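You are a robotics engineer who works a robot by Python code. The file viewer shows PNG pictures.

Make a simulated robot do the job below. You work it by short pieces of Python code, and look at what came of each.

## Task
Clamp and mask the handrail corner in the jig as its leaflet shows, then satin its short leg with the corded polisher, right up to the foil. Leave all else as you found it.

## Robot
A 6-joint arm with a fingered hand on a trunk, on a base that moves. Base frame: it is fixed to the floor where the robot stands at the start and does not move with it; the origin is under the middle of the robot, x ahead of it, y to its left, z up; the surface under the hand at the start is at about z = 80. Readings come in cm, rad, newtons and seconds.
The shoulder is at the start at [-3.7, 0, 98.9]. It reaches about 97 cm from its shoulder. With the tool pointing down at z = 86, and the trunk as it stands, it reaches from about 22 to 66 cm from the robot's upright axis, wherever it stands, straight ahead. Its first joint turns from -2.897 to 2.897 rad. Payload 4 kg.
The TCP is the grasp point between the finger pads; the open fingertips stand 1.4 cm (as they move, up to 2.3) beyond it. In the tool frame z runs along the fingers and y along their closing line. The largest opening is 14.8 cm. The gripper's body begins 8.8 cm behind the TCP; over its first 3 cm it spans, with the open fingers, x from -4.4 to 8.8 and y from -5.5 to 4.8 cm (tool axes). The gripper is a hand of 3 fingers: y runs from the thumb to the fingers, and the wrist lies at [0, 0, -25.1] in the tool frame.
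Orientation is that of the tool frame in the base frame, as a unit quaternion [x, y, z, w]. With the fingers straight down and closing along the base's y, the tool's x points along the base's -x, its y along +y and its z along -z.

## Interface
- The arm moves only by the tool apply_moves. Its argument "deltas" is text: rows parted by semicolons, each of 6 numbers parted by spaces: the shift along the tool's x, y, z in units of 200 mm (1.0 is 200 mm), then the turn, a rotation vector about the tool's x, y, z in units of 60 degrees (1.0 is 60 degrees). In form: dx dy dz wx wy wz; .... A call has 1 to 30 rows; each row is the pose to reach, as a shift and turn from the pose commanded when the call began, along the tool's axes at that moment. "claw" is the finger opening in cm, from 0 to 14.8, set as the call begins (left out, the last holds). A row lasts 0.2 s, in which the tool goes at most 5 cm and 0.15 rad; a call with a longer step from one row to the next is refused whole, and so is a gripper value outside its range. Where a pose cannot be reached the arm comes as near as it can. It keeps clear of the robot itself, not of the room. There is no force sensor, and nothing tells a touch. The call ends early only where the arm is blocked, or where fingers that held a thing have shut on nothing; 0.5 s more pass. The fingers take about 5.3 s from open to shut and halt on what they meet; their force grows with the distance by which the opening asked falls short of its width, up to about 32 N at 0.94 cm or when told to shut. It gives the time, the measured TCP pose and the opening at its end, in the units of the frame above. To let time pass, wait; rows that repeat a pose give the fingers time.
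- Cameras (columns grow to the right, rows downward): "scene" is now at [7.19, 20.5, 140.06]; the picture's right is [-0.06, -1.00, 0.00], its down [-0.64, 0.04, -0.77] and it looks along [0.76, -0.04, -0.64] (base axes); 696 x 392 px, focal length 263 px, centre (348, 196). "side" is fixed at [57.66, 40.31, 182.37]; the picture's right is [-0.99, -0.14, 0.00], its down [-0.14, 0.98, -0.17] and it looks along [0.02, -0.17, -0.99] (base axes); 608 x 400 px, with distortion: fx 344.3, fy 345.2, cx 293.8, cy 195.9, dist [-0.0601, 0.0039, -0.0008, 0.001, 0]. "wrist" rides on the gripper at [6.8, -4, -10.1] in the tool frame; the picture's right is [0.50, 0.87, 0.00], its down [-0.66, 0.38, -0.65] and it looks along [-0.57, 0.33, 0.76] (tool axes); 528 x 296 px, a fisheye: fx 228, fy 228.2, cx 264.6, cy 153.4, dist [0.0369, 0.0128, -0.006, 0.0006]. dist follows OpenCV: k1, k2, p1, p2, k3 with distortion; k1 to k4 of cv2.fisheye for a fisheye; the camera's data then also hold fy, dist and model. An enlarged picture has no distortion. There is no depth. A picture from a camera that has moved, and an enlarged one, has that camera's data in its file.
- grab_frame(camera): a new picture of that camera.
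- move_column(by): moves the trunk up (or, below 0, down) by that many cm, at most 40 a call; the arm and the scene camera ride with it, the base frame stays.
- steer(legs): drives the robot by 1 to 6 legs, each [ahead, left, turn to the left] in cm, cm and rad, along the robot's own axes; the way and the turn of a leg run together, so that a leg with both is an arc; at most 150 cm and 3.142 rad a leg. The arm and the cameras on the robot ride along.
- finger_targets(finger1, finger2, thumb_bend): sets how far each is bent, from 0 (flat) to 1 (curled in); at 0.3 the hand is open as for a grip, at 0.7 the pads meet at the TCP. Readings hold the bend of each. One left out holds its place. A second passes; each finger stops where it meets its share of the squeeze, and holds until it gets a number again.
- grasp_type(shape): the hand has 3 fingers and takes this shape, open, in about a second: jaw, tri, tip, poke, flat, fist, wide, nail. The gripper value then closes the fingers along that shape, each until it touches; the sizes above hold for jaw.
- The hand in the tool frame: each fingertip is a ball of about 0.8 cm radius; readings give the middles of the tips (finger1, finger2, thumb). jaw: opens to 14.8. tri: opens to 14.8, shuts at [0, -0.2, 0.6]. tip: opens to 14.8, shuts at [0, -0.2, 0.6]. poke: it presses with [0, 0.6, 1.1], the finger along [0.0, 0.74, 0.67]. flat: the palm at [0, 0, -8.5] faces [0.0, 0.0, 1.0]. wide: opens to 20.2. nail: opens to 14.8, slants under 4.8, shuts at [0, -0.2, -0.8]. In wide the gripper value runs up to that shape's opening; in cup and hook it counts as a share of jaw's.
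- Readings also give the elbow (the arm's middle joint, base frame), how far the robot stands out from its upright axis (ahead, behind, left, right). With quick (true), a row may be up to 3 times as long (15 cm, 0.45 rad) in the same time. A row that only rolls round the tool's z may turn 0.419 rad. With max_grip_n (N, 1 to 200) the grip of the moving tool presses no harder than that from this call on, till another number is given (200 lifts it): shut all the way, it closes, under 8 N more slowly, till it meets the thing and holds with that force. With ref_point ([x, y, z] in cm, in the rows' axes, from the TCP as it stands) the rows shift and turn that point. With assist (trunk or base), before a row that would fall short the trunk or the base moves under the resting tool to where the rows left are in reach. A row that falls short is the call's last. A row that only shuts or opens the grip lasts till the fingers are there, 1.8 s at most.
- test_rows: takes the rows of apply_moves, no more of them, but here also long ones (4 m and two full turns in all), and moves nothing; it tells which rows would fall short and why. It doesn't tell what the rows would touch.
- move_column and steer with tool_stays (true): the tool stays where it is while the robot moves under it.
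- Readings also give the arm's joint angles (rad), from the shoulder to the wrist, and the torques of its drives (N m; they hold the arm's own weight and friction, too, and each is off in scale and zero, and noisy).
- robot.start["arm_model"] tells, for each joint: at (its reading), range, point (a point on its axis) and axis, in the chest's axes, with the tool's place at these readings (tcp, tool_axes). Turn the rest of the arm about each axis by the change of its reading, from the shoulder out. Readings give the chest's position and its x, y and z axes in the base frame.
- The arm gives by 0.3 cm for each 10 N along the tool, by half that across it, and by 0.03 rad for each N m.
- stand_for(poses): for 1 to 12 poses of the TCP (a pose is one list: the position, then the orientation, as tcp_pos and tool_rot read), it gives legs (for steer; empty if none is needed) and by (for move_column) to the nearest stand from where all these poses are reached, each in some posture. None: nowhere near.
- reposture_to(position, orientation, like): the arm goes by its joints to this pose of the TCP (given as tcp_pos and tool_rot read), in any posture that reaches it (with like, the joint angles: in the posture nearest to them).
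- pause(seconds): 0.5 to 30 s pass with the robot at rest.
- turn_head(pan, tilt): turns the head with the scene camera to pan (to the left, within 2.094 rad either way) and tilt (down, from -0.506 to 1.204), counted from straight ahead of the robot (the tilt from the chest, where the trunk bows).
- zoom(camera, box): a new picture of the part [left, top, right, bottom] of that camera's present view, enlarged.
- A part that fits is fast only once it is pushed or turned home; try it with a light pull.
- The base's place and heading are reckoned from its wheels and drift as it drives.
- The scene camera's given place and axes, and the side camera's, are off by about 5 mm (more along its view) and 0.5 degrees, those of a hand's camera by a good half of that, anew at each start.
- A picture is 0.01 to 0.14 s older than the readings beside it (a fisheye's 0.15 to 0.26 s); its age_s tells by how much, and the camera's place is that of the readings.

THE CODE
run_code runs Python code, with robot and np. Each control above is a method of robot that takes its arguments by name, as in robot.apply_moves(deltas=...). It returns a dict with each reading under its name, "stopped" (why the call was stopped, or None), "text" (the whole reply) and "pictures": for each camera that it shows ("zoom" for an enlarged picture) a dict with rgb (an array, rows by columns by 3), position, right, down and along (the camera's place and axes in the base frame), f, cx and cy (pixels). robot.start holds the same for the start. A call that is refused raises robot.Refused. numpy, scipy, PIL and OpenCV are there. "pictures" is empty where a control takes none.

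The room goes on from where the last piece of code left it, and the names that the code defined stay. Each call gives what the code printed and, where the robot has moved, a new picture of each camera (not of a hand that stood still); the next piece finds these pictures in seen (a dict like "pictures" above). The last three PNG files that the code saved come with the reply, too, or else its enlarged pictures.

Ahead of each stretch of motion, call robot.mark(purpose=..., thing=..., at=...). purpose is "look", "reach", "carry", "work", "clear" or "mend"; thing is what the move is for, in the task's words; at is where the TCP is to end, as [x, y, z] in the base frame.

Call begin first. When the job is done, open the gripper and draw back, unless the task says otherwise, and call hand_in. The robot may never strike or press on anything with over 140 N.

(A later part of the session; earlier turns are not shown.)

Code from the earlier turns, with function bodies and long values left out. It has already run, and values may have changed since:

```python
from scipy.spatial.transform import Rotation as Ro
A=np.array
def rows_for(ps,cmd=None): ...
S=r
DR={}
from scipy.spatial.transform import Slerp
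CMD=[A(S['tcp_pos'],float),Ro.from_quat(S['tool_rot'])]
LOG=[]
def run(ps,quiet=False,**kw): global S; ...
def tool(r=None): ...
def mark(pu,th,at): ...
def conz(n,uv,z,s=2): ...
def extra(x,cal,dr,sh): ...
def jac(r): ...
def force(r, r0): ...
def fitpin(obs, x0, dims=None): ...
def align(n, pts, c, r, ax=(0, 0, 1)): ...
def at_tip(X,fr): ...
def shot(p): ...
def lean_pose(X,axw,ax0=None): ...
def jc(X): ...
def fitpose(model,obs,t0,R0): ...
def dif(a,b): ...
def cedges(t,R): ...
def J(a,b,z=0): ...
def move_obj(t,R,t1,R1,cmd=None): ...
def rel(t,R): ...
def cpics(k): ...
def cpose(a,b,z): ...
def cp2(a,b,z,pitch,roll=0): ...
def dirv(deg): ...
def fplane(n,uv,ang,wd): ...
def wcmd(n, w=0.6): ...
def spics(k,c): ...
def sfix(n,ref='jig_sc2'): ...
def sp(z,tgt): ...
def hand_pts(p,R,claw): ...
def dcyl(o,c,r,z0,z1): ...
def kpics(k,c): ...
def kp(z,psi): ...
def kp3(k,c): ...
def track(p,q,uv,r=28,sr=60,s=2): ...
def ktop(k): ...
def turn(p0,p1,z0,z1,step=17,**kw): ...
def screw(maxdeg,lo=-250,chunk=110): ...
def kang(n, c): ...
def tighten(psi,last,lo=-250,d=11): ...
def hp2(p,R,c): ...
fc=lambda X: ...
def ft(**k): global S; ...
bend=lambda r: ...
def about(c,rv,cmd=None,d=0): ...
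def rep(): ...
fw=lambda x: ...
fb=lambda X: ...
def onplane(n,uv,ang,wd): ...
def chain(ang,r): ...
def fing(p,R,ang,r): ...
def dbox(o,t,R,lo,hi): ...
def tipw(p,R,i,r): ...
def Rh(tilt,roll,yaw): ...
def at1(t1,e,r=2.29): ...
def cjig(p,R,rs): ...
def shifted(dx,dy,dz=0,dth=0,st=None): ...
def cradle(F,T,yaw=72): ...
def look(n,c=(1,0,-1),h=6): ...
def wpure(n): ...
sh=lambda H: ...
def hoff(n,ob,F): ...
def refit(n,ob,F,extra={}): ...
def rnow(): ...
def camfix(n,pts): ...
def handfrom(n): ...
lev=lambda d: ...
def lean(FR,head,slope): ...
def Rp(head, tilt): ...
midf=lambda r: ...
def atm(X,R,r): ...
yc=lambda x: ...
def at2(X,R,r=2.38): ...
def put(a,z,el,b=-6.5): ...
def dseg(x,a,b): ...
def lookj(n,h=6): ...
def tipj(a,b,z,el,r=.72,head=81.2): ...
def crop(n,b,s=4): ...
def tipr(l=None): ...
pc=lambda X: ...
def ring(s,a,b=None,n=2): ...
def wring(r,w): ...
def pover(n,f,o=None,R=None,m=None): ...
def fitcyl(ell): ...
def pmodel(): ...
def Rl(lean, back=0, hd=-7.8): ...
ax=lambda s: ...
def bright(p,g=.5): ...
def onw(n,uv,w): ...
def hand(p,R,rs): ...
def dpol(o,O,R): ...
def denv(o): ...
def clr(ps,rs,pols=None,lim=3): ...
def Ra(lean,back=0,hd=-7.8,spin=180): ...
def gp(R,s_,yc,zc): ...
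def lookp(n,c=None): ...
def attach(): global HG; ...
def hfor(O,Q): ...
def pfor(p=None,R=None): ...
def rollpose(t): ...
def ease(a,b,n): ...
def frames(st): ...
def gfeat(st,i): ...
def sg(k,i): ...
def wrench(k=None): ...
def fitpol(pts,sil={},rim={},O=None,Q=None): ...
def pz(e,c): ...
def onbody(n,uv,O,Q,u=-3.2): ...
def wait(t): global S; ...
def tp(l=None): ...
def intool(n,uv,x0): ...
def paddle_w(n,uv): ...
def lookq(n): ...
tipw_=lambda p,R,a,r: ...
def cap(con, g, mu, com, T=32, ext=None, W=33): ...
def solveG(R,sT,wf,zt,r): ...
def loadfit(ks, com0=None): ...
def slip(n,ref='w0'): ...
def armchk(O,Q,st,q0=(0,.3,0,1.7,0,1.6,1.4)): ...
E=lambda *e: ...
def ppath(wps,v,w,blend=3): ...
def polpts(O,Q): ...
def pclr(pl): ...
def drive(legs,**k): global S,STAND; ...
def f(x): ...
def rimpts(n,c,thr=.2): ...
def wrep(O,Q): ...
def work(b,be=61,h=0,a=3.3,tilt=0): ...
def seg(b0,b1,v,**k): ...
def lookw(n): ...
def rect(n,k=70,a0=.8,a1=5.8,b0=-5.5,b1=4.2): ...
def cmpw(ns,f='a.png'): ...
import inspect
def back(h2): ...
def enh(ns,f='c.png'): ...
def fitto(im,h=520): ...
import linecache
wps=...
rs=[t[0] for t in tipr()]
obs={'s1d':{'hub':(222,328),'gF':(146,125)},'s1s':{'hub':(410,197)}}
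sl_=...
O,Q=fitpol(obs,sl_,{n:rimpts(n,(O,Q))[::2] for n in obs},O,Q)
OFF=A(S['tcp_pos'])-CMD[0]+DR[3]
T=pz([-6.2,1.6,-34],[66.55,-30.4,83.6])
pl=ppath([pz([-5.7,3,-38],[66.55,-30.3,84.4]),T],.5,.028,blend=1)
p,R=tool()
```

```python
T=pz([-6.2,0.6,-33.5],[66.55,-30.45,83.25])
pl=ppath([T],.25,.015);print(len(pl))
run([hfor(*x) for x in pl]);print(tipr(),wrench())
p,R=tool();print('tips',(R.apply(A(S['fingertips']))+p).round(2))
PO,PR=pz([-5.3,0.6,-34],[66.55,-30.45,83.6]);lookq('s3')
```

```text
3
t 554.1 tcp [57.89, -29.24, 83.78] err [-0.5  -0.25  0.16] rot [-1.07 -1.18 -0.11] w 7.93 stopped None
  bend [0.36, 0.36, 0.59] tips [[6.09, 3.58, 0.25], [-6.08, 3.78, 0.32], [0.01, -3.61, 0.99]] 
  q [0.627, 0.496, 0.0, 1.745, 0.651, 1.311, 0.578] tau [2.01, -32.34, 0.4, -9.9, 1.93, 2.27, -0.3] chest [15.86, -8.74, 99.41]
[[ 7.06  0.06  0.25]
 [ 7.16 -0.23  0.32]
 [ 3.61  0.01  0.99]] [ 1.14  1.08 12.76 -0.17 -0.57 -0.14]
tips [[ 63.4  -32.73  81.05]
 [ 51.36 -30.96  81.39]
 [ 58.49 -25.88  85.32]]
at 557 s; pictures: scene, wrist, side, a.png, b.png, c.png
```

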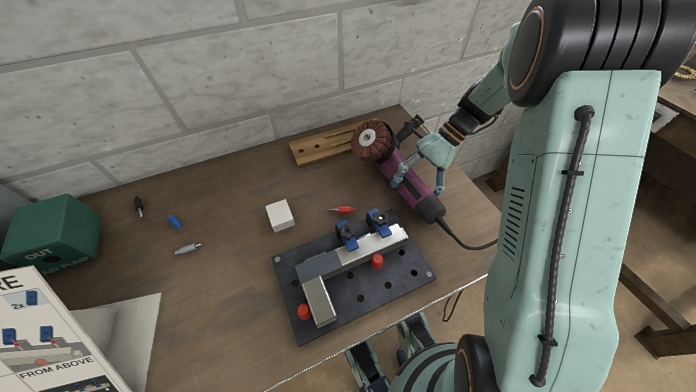

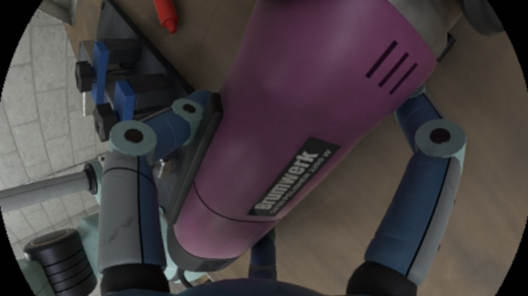

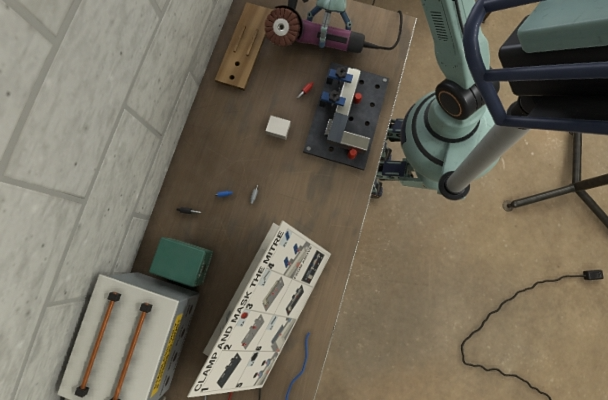

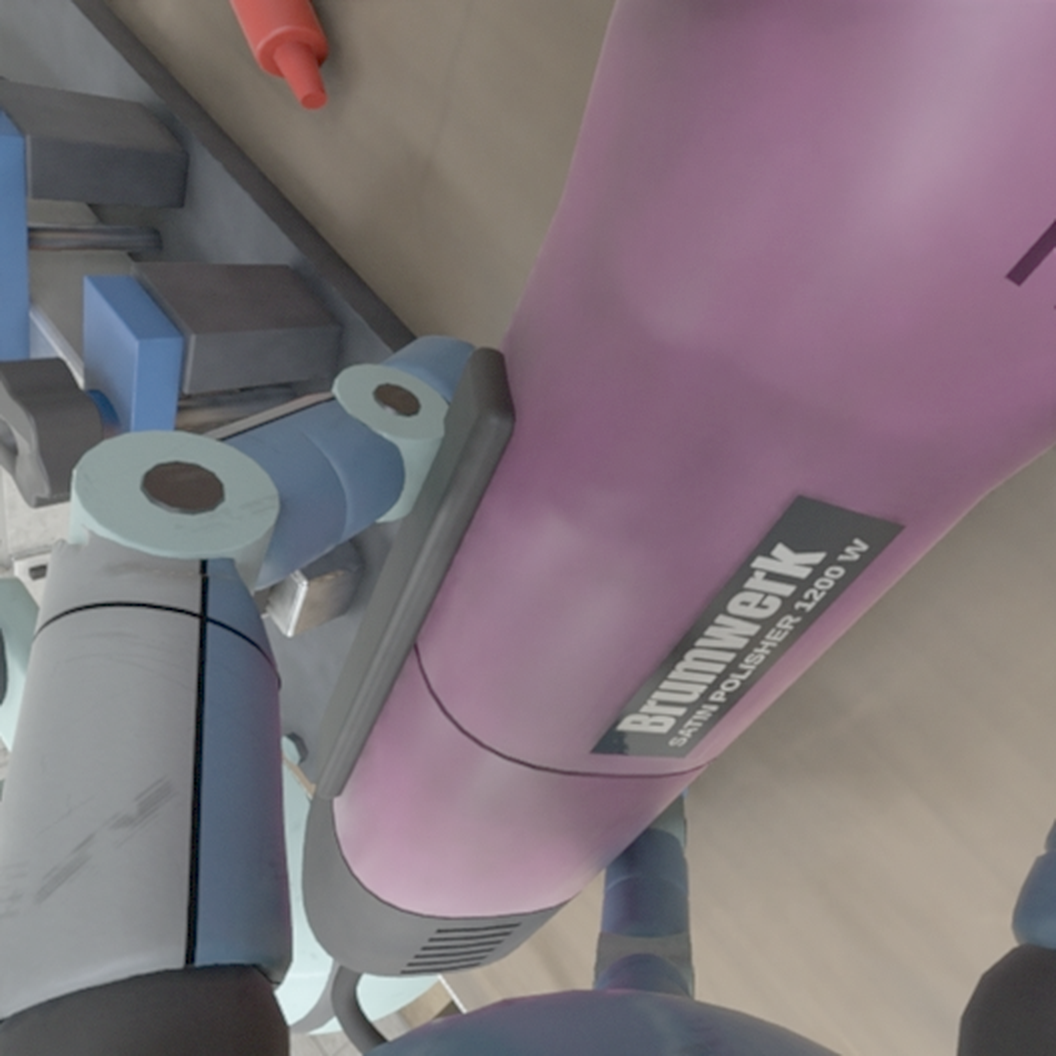

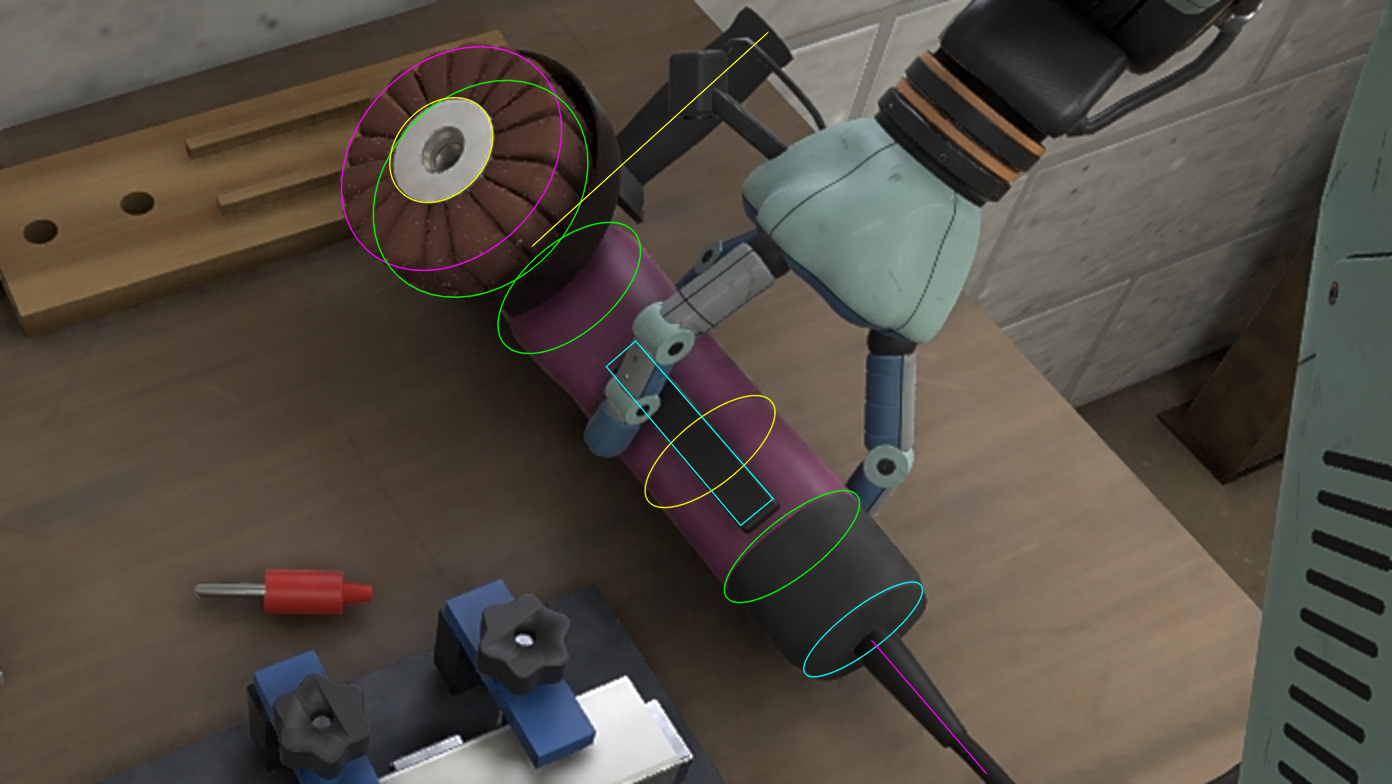

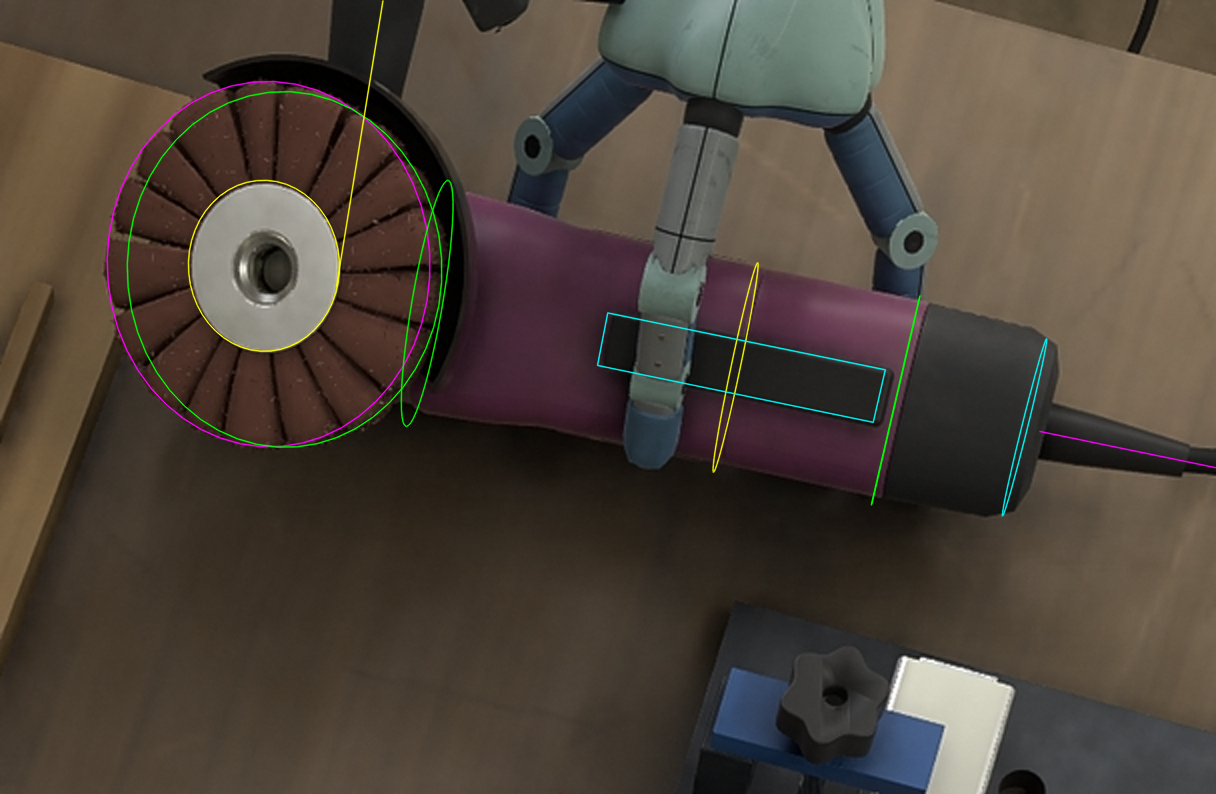

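```python
ft(finger1=bend(7.3),finger2=bend(7.3),thumb_bend=bend(4.55))
print(tipr(),wrench())
p,R=tool();print('tips',(R.apply(A(S['fingertips']))+p).round(2))
lookq('s4')
```

```text
t 560.7 tcp [58.13, -29.29, 83.97] err [-0.26 -0.3   0.35] rot [-1.12 -1.76 -0.2 ] w 9.84 stopped None
  bend [0.34, 0.35, 0.39] tips [[6.52, 3.81, 0.51], [-6.21, 3.78, 0.49], [-0.01, -5.38, 0.65]] 
  q [0.628, 0.494, 0.0, 1.742, 0.658, 1.314, 0.572] tau [2.91, -12.73, 0.58, -1.5, -2.3, -1.57, 0.46] chest [15.73, -8.73, 99.56]
[[ 7.55  0.04  0.51]
 [ 7.27 -0.17  0.49]
 [ 5.38 -0.01  0.65]] [ -3.52  -1.96 -27.18   1.41   0.51  -0.09]
tips [[ 64.07 -32.87  80.93]
 [ 51.5  -30.88  81.39]
 [ 58.93 -24.8   86.9 ]]
at 561 s; pictures: scene, wrist, side, a.png, b.png, c.png
```

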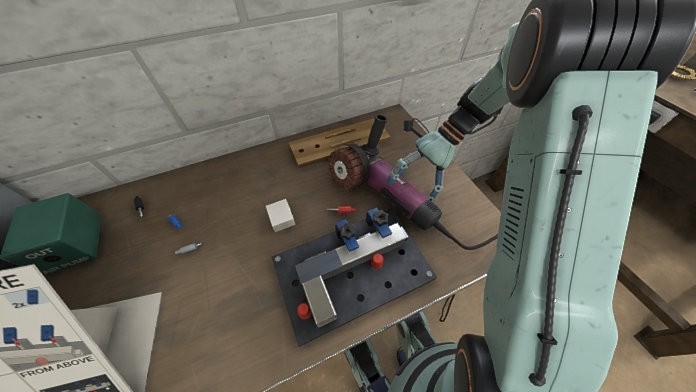

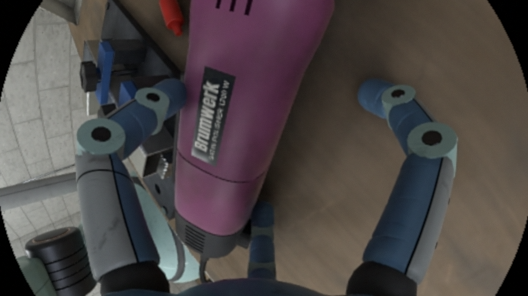

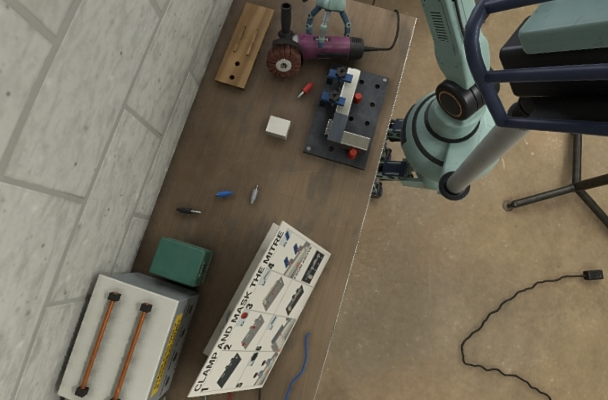

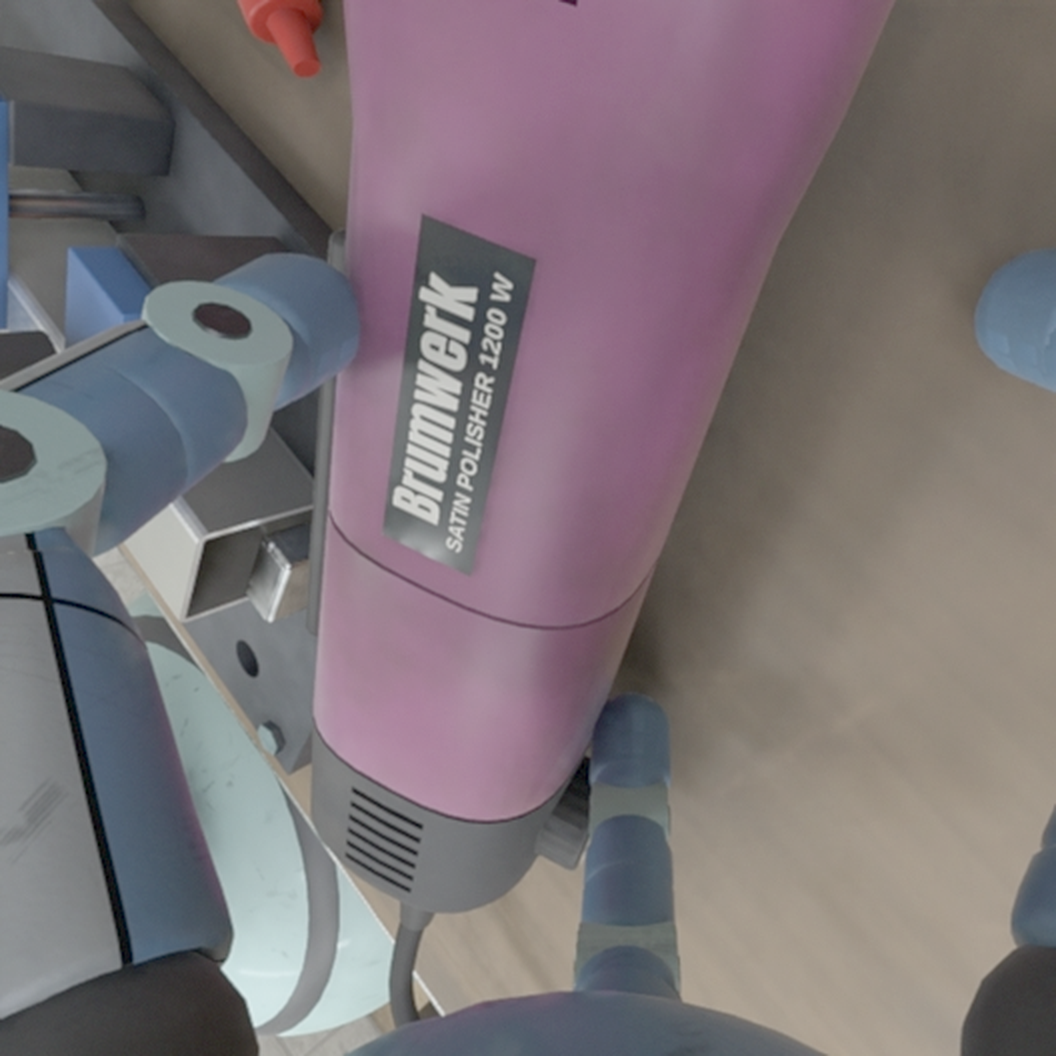

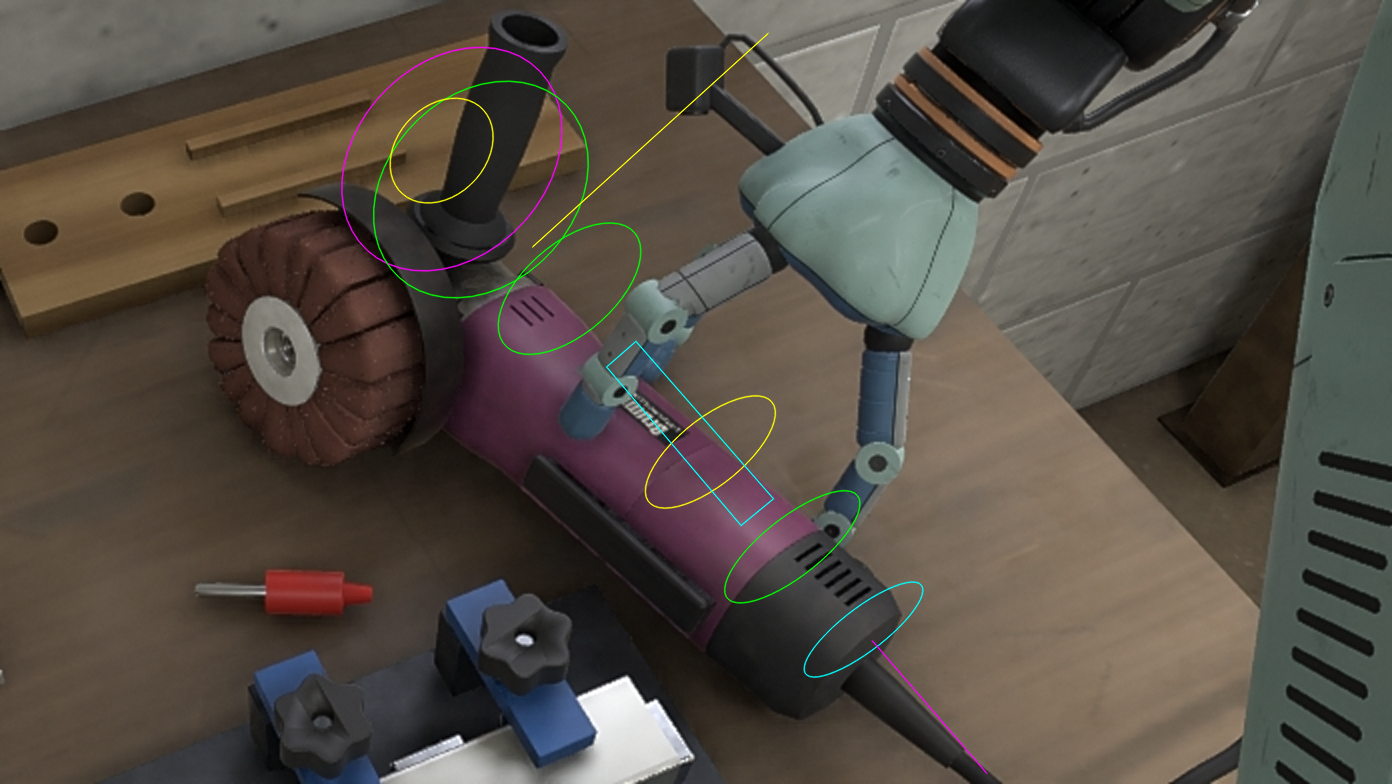

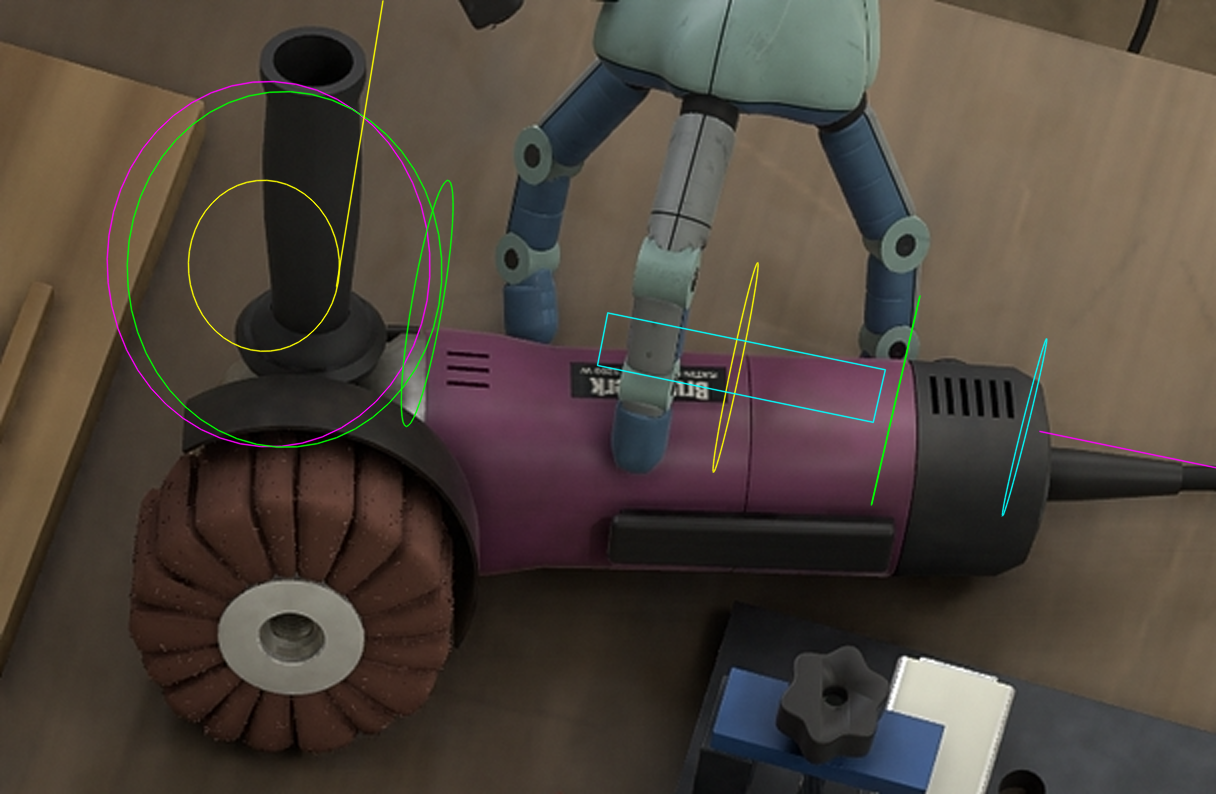

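```python
obs={'s4d':{'hub':(291,636),'FR':(612,518),'RR':(893,523),'FL':(610,562),'RL':(890,570)},'s4s':{'hub':(280,350),'FR':(540,459),'RR':(710,605),'FL':(524,480),'RL':(695,632),'gF':(301,195)}}
sl_={'s4d':[(600,349),(750,356),(900,360),(560,567),(940,575)],'s4s':[(740,455),(800,505),(740,679)]}
O,Q=fitpol(obs,sl_,{},*pz([4,-1,-72],[66,-26.5,83.5]))
PO,PR=O,Q;pover('s4s','a.png');pover('s4d','b.png')
print([ax(s_).round(2) for s_ in(0,-4.5,-15,-24)],[jc(ax(s_)).round(2) for s_ in(0,-4.5,-15,-24)])
p,R=tool();print('tips in pol',Q.inv().apply(R.apply(A(S['fingertips']))+p+DR[3]-O).round(2))
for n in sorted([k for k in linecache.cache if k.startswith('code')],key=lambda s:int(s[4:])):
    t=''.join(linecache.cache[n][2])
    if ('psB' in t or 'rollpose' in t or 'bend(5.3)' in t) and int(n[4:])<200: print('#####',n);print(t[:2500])
```

```text
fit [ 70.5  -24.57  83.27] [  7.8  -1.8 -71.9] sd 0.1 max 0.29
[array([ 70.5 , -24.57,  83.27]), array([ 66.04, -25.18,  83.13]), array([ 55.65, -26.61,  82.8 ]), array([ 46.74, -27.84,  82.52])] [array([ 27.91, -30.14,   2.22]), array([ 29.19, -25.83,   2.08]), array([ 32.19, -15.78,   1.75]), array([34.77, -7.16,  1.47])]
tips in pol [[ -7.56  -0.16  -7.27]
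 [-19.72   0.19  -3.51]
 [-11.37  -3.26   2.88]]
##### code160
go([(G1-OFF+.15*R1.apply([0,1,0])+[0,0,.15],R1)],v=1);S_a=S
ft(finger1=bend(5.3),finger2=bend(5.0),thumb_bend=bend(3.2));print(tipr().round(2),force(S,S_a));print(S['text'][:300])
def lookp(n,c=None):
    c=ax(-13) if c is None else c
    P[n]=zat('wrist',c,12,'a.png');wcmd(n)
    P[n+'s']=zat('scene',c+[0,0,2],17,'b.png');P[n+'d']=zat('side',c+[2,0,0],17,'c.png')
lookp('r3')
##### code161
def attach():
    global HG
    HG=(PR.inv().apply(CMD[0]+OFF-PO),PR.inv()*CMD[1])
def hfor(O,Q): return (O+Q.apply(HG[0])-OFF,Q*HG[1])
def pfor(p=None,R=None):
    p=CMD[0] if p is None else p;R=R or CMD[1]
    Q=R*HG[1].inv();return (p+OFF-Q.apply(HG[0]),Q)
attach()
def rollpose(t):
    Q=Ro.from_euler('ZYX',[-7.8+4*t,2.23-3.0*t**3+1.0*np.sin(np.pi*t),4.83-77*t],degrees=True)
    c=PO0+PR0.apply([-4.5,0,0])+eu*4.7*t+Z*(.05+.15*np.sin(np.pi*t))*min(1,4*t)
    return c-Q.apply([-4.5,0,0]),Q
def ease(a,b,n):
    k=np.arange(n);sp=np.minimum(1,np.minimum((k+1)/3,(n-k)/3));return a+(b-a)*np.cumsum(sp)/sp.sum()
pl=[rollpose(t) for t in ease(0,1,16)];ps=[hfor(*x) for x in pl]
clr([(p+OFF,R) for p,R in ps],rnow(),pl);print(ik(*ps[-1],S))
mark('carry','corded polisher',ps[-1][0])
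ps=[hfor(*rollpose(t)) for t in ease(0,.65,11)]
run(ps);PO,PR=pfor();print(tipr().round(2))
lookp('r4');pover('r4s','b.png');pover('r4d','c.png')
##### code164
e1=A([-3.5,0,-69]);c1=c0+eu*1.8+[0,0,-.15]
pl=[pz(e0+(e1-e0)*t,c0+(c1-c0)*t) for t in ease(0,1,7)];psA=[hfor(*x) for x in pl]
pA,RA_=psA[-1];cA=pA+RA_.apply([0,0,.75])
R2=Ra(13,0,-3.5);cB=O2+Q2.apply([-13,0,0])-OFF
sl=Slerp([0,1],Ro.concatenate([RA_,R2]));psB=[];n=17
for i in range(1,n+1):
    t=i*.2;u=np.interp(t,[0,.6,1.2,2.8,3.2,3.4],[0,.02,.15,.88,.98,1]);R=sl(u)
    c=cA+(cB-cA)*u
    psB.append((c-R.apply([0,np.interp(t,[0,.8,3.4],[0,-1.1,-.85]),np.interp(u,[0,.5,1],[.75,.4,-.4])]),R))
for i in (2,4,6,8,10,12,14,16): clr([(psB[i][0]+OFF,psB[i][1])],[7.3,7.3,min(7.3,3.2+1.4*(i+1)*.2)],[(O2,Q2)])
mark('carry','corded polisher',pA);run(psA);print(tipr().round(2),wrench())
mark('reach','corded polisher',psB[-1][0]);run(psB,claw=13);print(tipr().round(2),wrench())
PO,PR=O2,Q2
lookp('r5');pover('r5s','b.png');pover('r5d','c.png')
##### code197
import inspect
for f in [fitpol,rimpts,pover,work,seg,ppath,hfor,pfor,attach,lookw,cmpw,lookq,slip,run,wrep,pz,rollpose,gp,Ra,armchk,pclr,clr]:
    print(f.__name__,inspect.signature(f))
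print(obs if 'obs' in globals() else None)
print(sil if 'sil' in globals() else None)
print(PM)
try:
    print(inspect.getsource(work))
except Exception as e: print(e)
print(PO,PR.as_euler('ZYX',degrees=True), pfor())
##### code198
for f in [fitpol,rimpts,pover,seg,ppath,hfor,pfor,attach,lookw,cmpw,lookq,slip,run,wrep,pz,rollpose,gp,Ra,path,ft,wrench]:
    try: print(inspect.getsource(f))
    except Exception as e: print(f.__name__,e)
at 561 s; pictures: a.png, b.png
```

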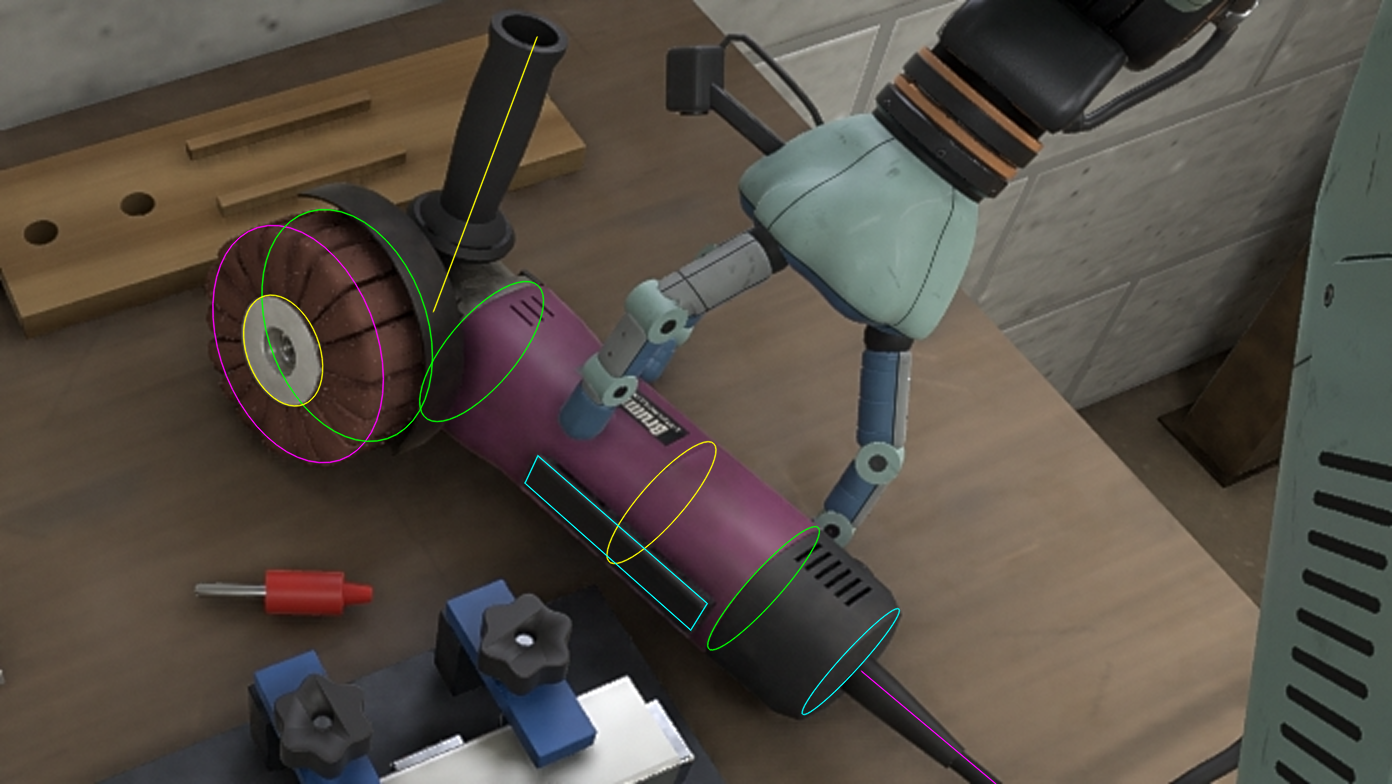

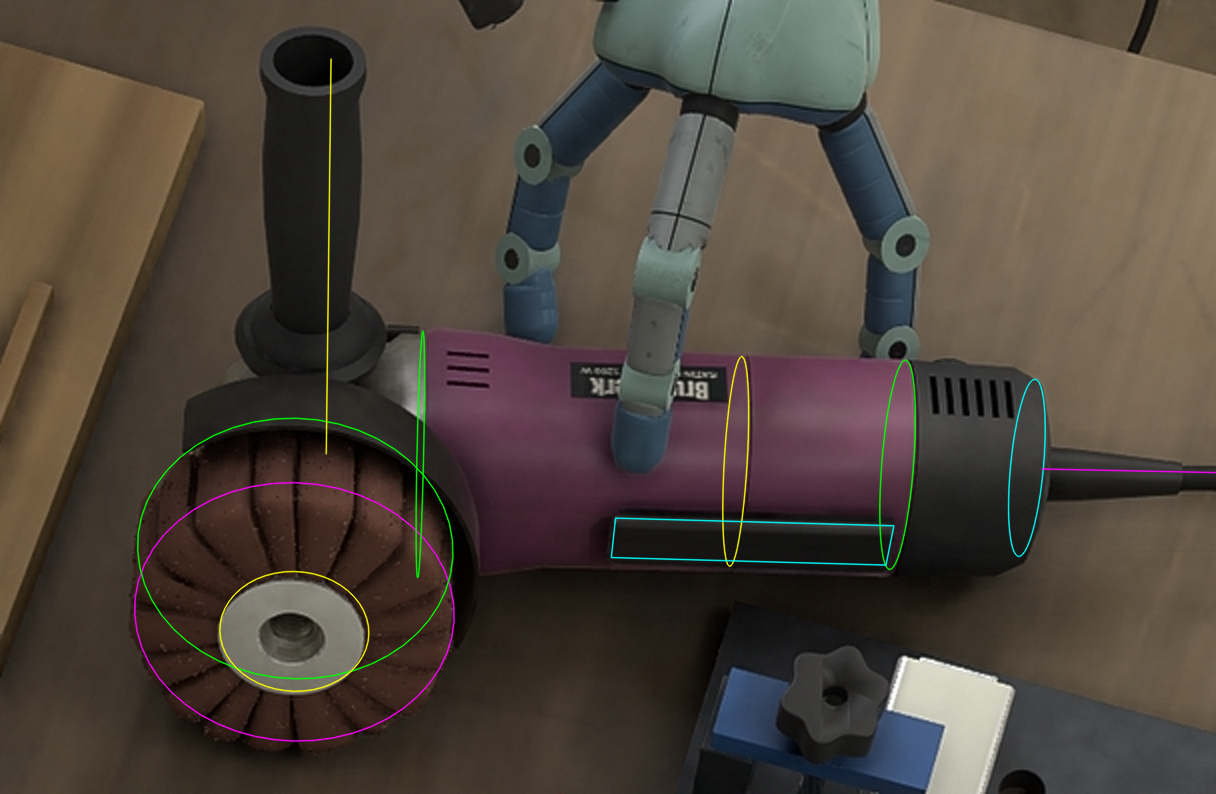

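```python
PO,PR=pz([7.6,-1.2,-72.3],[65.95,-24.9,83.5])
OFF=A([0.05,0.25,0.0])   # unloaded: base drift only
rs0=[7.55,7.27,5.38]
R0=CMD[1];p0=CMD[0]+OFF
s0=pc(p0)[0];c0=R0.inv().apply(ax(s0)-p0);print(s0,c0)
RG=Ra(-31,1.2,7.6);print('x axis in pol',PR.inv().apply(RG.apply([1,0,0])))
sl2=Slerp([0,1],Ro.concatenate([R0,RG]));psC=[];n=19;rsC=[]
for i in range(1,n+1):
    t=i*.2;u=np.interp(t,[0,.2,.4,.6,.8,2.6,2.8,3.0,3.2],[0,0,.015,.06,.13,.88,.95,.99,1]);R=sl2(u)
    s_=np.interp(u,[0,.15,.5,1],[s0,s0+.2,-13.6,-14.6])
    yc_=np.interp(t,[0,.4,1.2,3.8],[c0[1],c0[1]-.05,-1.65,-1.55]);zc_=np.interp(t,[0,.2,.4,.6,1,2.2,2.8,3.2,3.6,3.8],[c0[2],c0[2]+.35,c0[2]+.8,4.0,4.0,3.6,2.6,1.6,.85,.7])
    xc_=c0[0]*(1-u)
    psC.append((ax(s_)-R.apply([xc_,yc_,zc_])-OFF,R))
    rsC.append([max(6.3,7.55-1.4*t),max(6.3,7.27-1.4*t),min(6.3,4.55+1.4*t)])
for i in (0,1,2,3,4,6,8,10,12,14,16,18): print(i,end=' ');clr([(psC[i][0]+OFF,psC[i][1])],rsC[i],lim=2)
print(robot.test_rows(deltas=rows_for(psC))['text'])
print([round(float((a[1].inv()*b[1]).magnitude()),3) for a,b in zip(psC,psC[1:])])
```

```text
-12.449466931227255 [-0.76 -1.83  2.01]
x axis in pol [1.   0.01 0.01]
0 f1-table -0.07@0; f2-body -0.27@0; f2-table 0.84@0; th-body -0.84@0; th-pad 1.55@0;
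1 f1-table 0.49@0; f2-body -0.14@0; f2-table 1.32@0; th-body -0.36@0; th-pad 1.90@0;
2 f1-table 1.96@0; f2-body 0.43@0; th-body 0.69@0;
3 f2-body 0.49@0; th-body 0.93@0;
4 f2-body 0.60@0; th-body 1.19@0; cam-handle 1.79@0;
6 f2-body 0.76@0; th-body 1.46@0; th-pad 1.47@0; cam-handle 1.66@0;
8 f2-body 0.96@0; th-body 1.44@0; th-pad 0.83@0;
10 f1-body 1.85@0; f2-body 1.14@0; th-body 1.42@0; th-pad 0.78@0;
12 f1-body 1.29@0; f2-body 1.04@0; th-body 1.13@0; th-pad 0.44@0; th-jig 1.21@0;
14 f1-body 0.81@0; f2-body 0.88@0; th-body 0.83@0; th-pad 0.65@0; th-table 1.48@0; th-jig 0.15@0;
16 f1-body 0.58@0; f2-body 0.69@0; th-body 0.66@0; th-pad 0.66@0; th-table 0.67@0; th-jig -0.06@0;
18 f1-body 0.52@0; f2-body 0.64@0; th-body 0.63@0; th-pad 0.65@0; th-table 0.21@0; th-jig -0.12@0;
every row is in reach
fingertips at the last pose, as now bent (base frame): [[61.7, -30.2, 86.3], [49.8, -32.1, 85.9], [55.0, -23.5, 81.1]]
[0.019, 0.058, 0.09, 0.107, 0.107, 0.107, 0.107, 0.107, 0.107, 0.107, 0.107, 0.107, 0.09, 0.051, 0.013, 0.0, 0.0, 0.0]
at 561 s; pictures: scene, wrist, side
```

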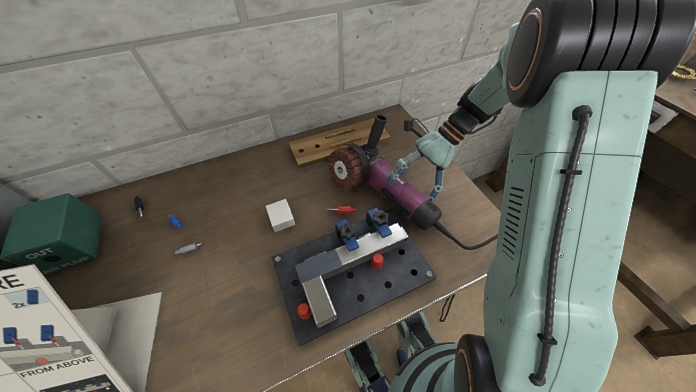

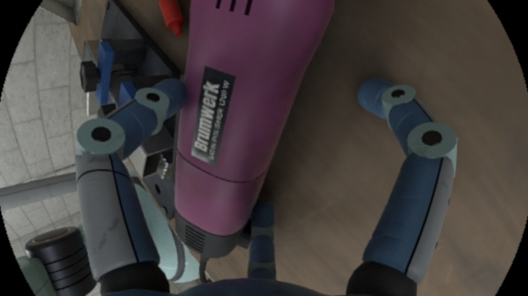

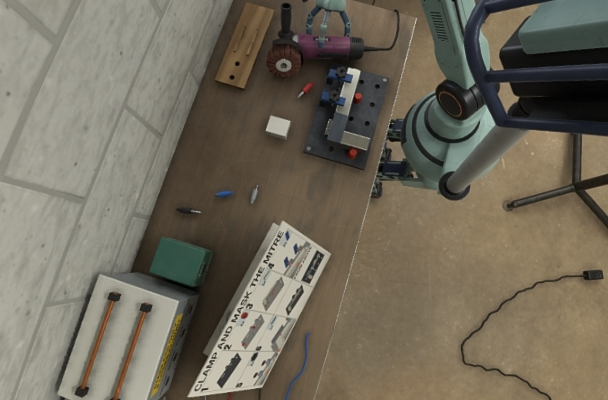

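```python
print(jc(conz('s4d',(735,603),81.05)))
for sT in(-13.6,-13,-12.5):
  for L in(-31,-28):
    R=Ra(L,1.2,7.6);print(sT,L,end=' ');clr([(ax(sT)-R.apply([0,-1.55,.7]),R)],[6.3]*3,lim=3.5)
```

```text
[ 28.23 -14.51   0.  ]
-13.6 -31 f1-body 0.40@0; f1-handle 3.45@0; f2-body 0.64@0; th-body 0.63@0; th-pad 0.65@0; th-table 0.23@0; th-jig 0.53@0; cam-guard 3.23@0; cam-wheel 2.14@0;
-13.6 -28 f1-body 0.40@0; f1-handle 3.48@0; f2-body 0.63@0; th-body 0.63@0; th-pad 0.54@0; th-table 0.45@0; th-jig 0.57@0; cam-guard 3.13@0; cam-wheel 2.40@0;
-13 -31 f1-body 0.32@0; f1-handle 2.86@0; f2-body 0.64@0; th-body 0.63@0; th-pad 0.65@0; th-table 0.24@0; th-jig 0.83@0; cam-guard 3.08@0; cam-wheel 1.74@0;
-13 -28 f1-body 0.32@0; f1-handle 2.89@0; f2-body 0.63@0; th-body 0.63@0; th-pad 0.54@0; th-table 0.46@0; th-jig 0.93@0; cam-guard 2.94@0; cam-wheel 2.00@0;
-12.5 -31 f1-body 0.25@0; f1-handle 2.36@0; f2-body 0.64@0; th-body 0.63@0; th-pad 0.65@0; th-table 0.25@0; th-jig 1.13@0; cam-guard 2.99@0; cam-wheel 1.43@0;
-12.5 -28 f1-body 0.25@0; f1-handle 2.40@0; f2-body 0.63@0; th-body 0.63@0; th-pad 0.54@0; th-table 0.47@0; th-jig 1.21@0; cam-guard 2.81@0; cam-wheel 1.69@0;
at 561 s; pictures: none, as the robot has not moved
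```

```python
exec(inspect.getsource(denv).replace('B(-3,27,-14.4','B(-3,28.3,-14.5'))
RG=Ra(-30,1.2,7.6)
sl2=Slerp([0,1],Ro.concatenate([R0,RG]));psC=[];n=19;rsC=[]
for i in range(1,n+1):
    t=i*.2;u=np.interp(t,[0,.2,.4,.6,.8,2.6,2.8,3.0,3.2],[0,0,.015,.06,.13,.88,.95,.99,1]);R=sl2(u)
    s_=np.interp(u,[0,.06,.3,.55,.85,1],[s0,s0,-13.1,-13.1,-12.6,-12.6])
    yc_=np.interp(t,[0,.4,1.2,2.4,3.8],[c0[1],c0[1]-.1,-1.65,-1.5,-1.65]);zc_=np.interp(t,[0,.2,.4,.6,.8,1,2.2,2.8,3.2,3.6,3.8],[c0[2],c0[2]+.4,c0[2]+1.0,3.6,3.9,4.0,3.6,2.6,1.6,.85,.7])
    psC.append((ax(s_)-R.apply([c0[0]*(1-u),yc_,zc_])-OFF,R))
    rsC.append([max(6.3,7.55-1.4*t),max(6.3,7.27-1.4*t),min(6.3,4.55+1.4*t)])
mn=[]
for i in range(2,n):
    d={(a,k):v for a,o in hand(psC[i][0]+OFF,psC[i][1],rsC[i]).items() for k,v in {**dpol(o,PO,PR),**denv(o)}.items()};k=min(d,key=d.get);mn.append((k,round(float(d[k]),2)))
print(mn);assert min(v for k,v in mn)>.2
mark('mend','corded polisher',psC[-1][0])
run(psC,claw=11);print(tipr(),wrench())
lookq('s5')
```

```text
[(('f2', 'body'), 0.23), (('f2', 'body'), 0.45), (('f2', 'body'), 0.61), (('f2', 'body'), 0.66), (('f2', 'body'), 0.75), (('f2', 'body'), 0.84), (('th', 'pad'), 0.87), (('th', 'pad'), 0.78), (('th', 'pad'), 0.85), (('th', 'pad'), 0.72), (('th', 'pad'), 0.5), (('th', 'pad'), 0.56), (('f1', 'body'), 0.53), (('f1', 'body'), 0.41), (('f1', 'body'), 0.36), (('f1', 'body'), 0.35), (('f1', 'body'), 0.36)]
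t 565.6 tcp [57.5, -27.42, 84.52] err [-0.5  -0.13 -0.24] rot [ 0.08 -0.02 -0.2 ] w 10.96 stopped None
  bend [0.4, 0.4, 0.41] tips [[5.39, 3.11, 0.57], [-5.39, 3.14, 0.65], [0.0, -6.18, 0.62]] 
  q [0.002, 0.113, 0.0, 2.257, -0.962, 0.614, 2.093] tau [1.38, -17.6, 0.75, -6.91, -0.21, 0.21, -0.03] chest [15.82, -8.72, 99.47]
[[ 6.22 -0.    0.57]
 [ 6.24 -0.02  0.65]
 [ 6.18  0.    0.62]] [ 0.03 -1.85 -1.75  0.4  -0.1   0.11]
at 566 s; pictures: scene, wrist, side, a.png, b.png, c.png
```

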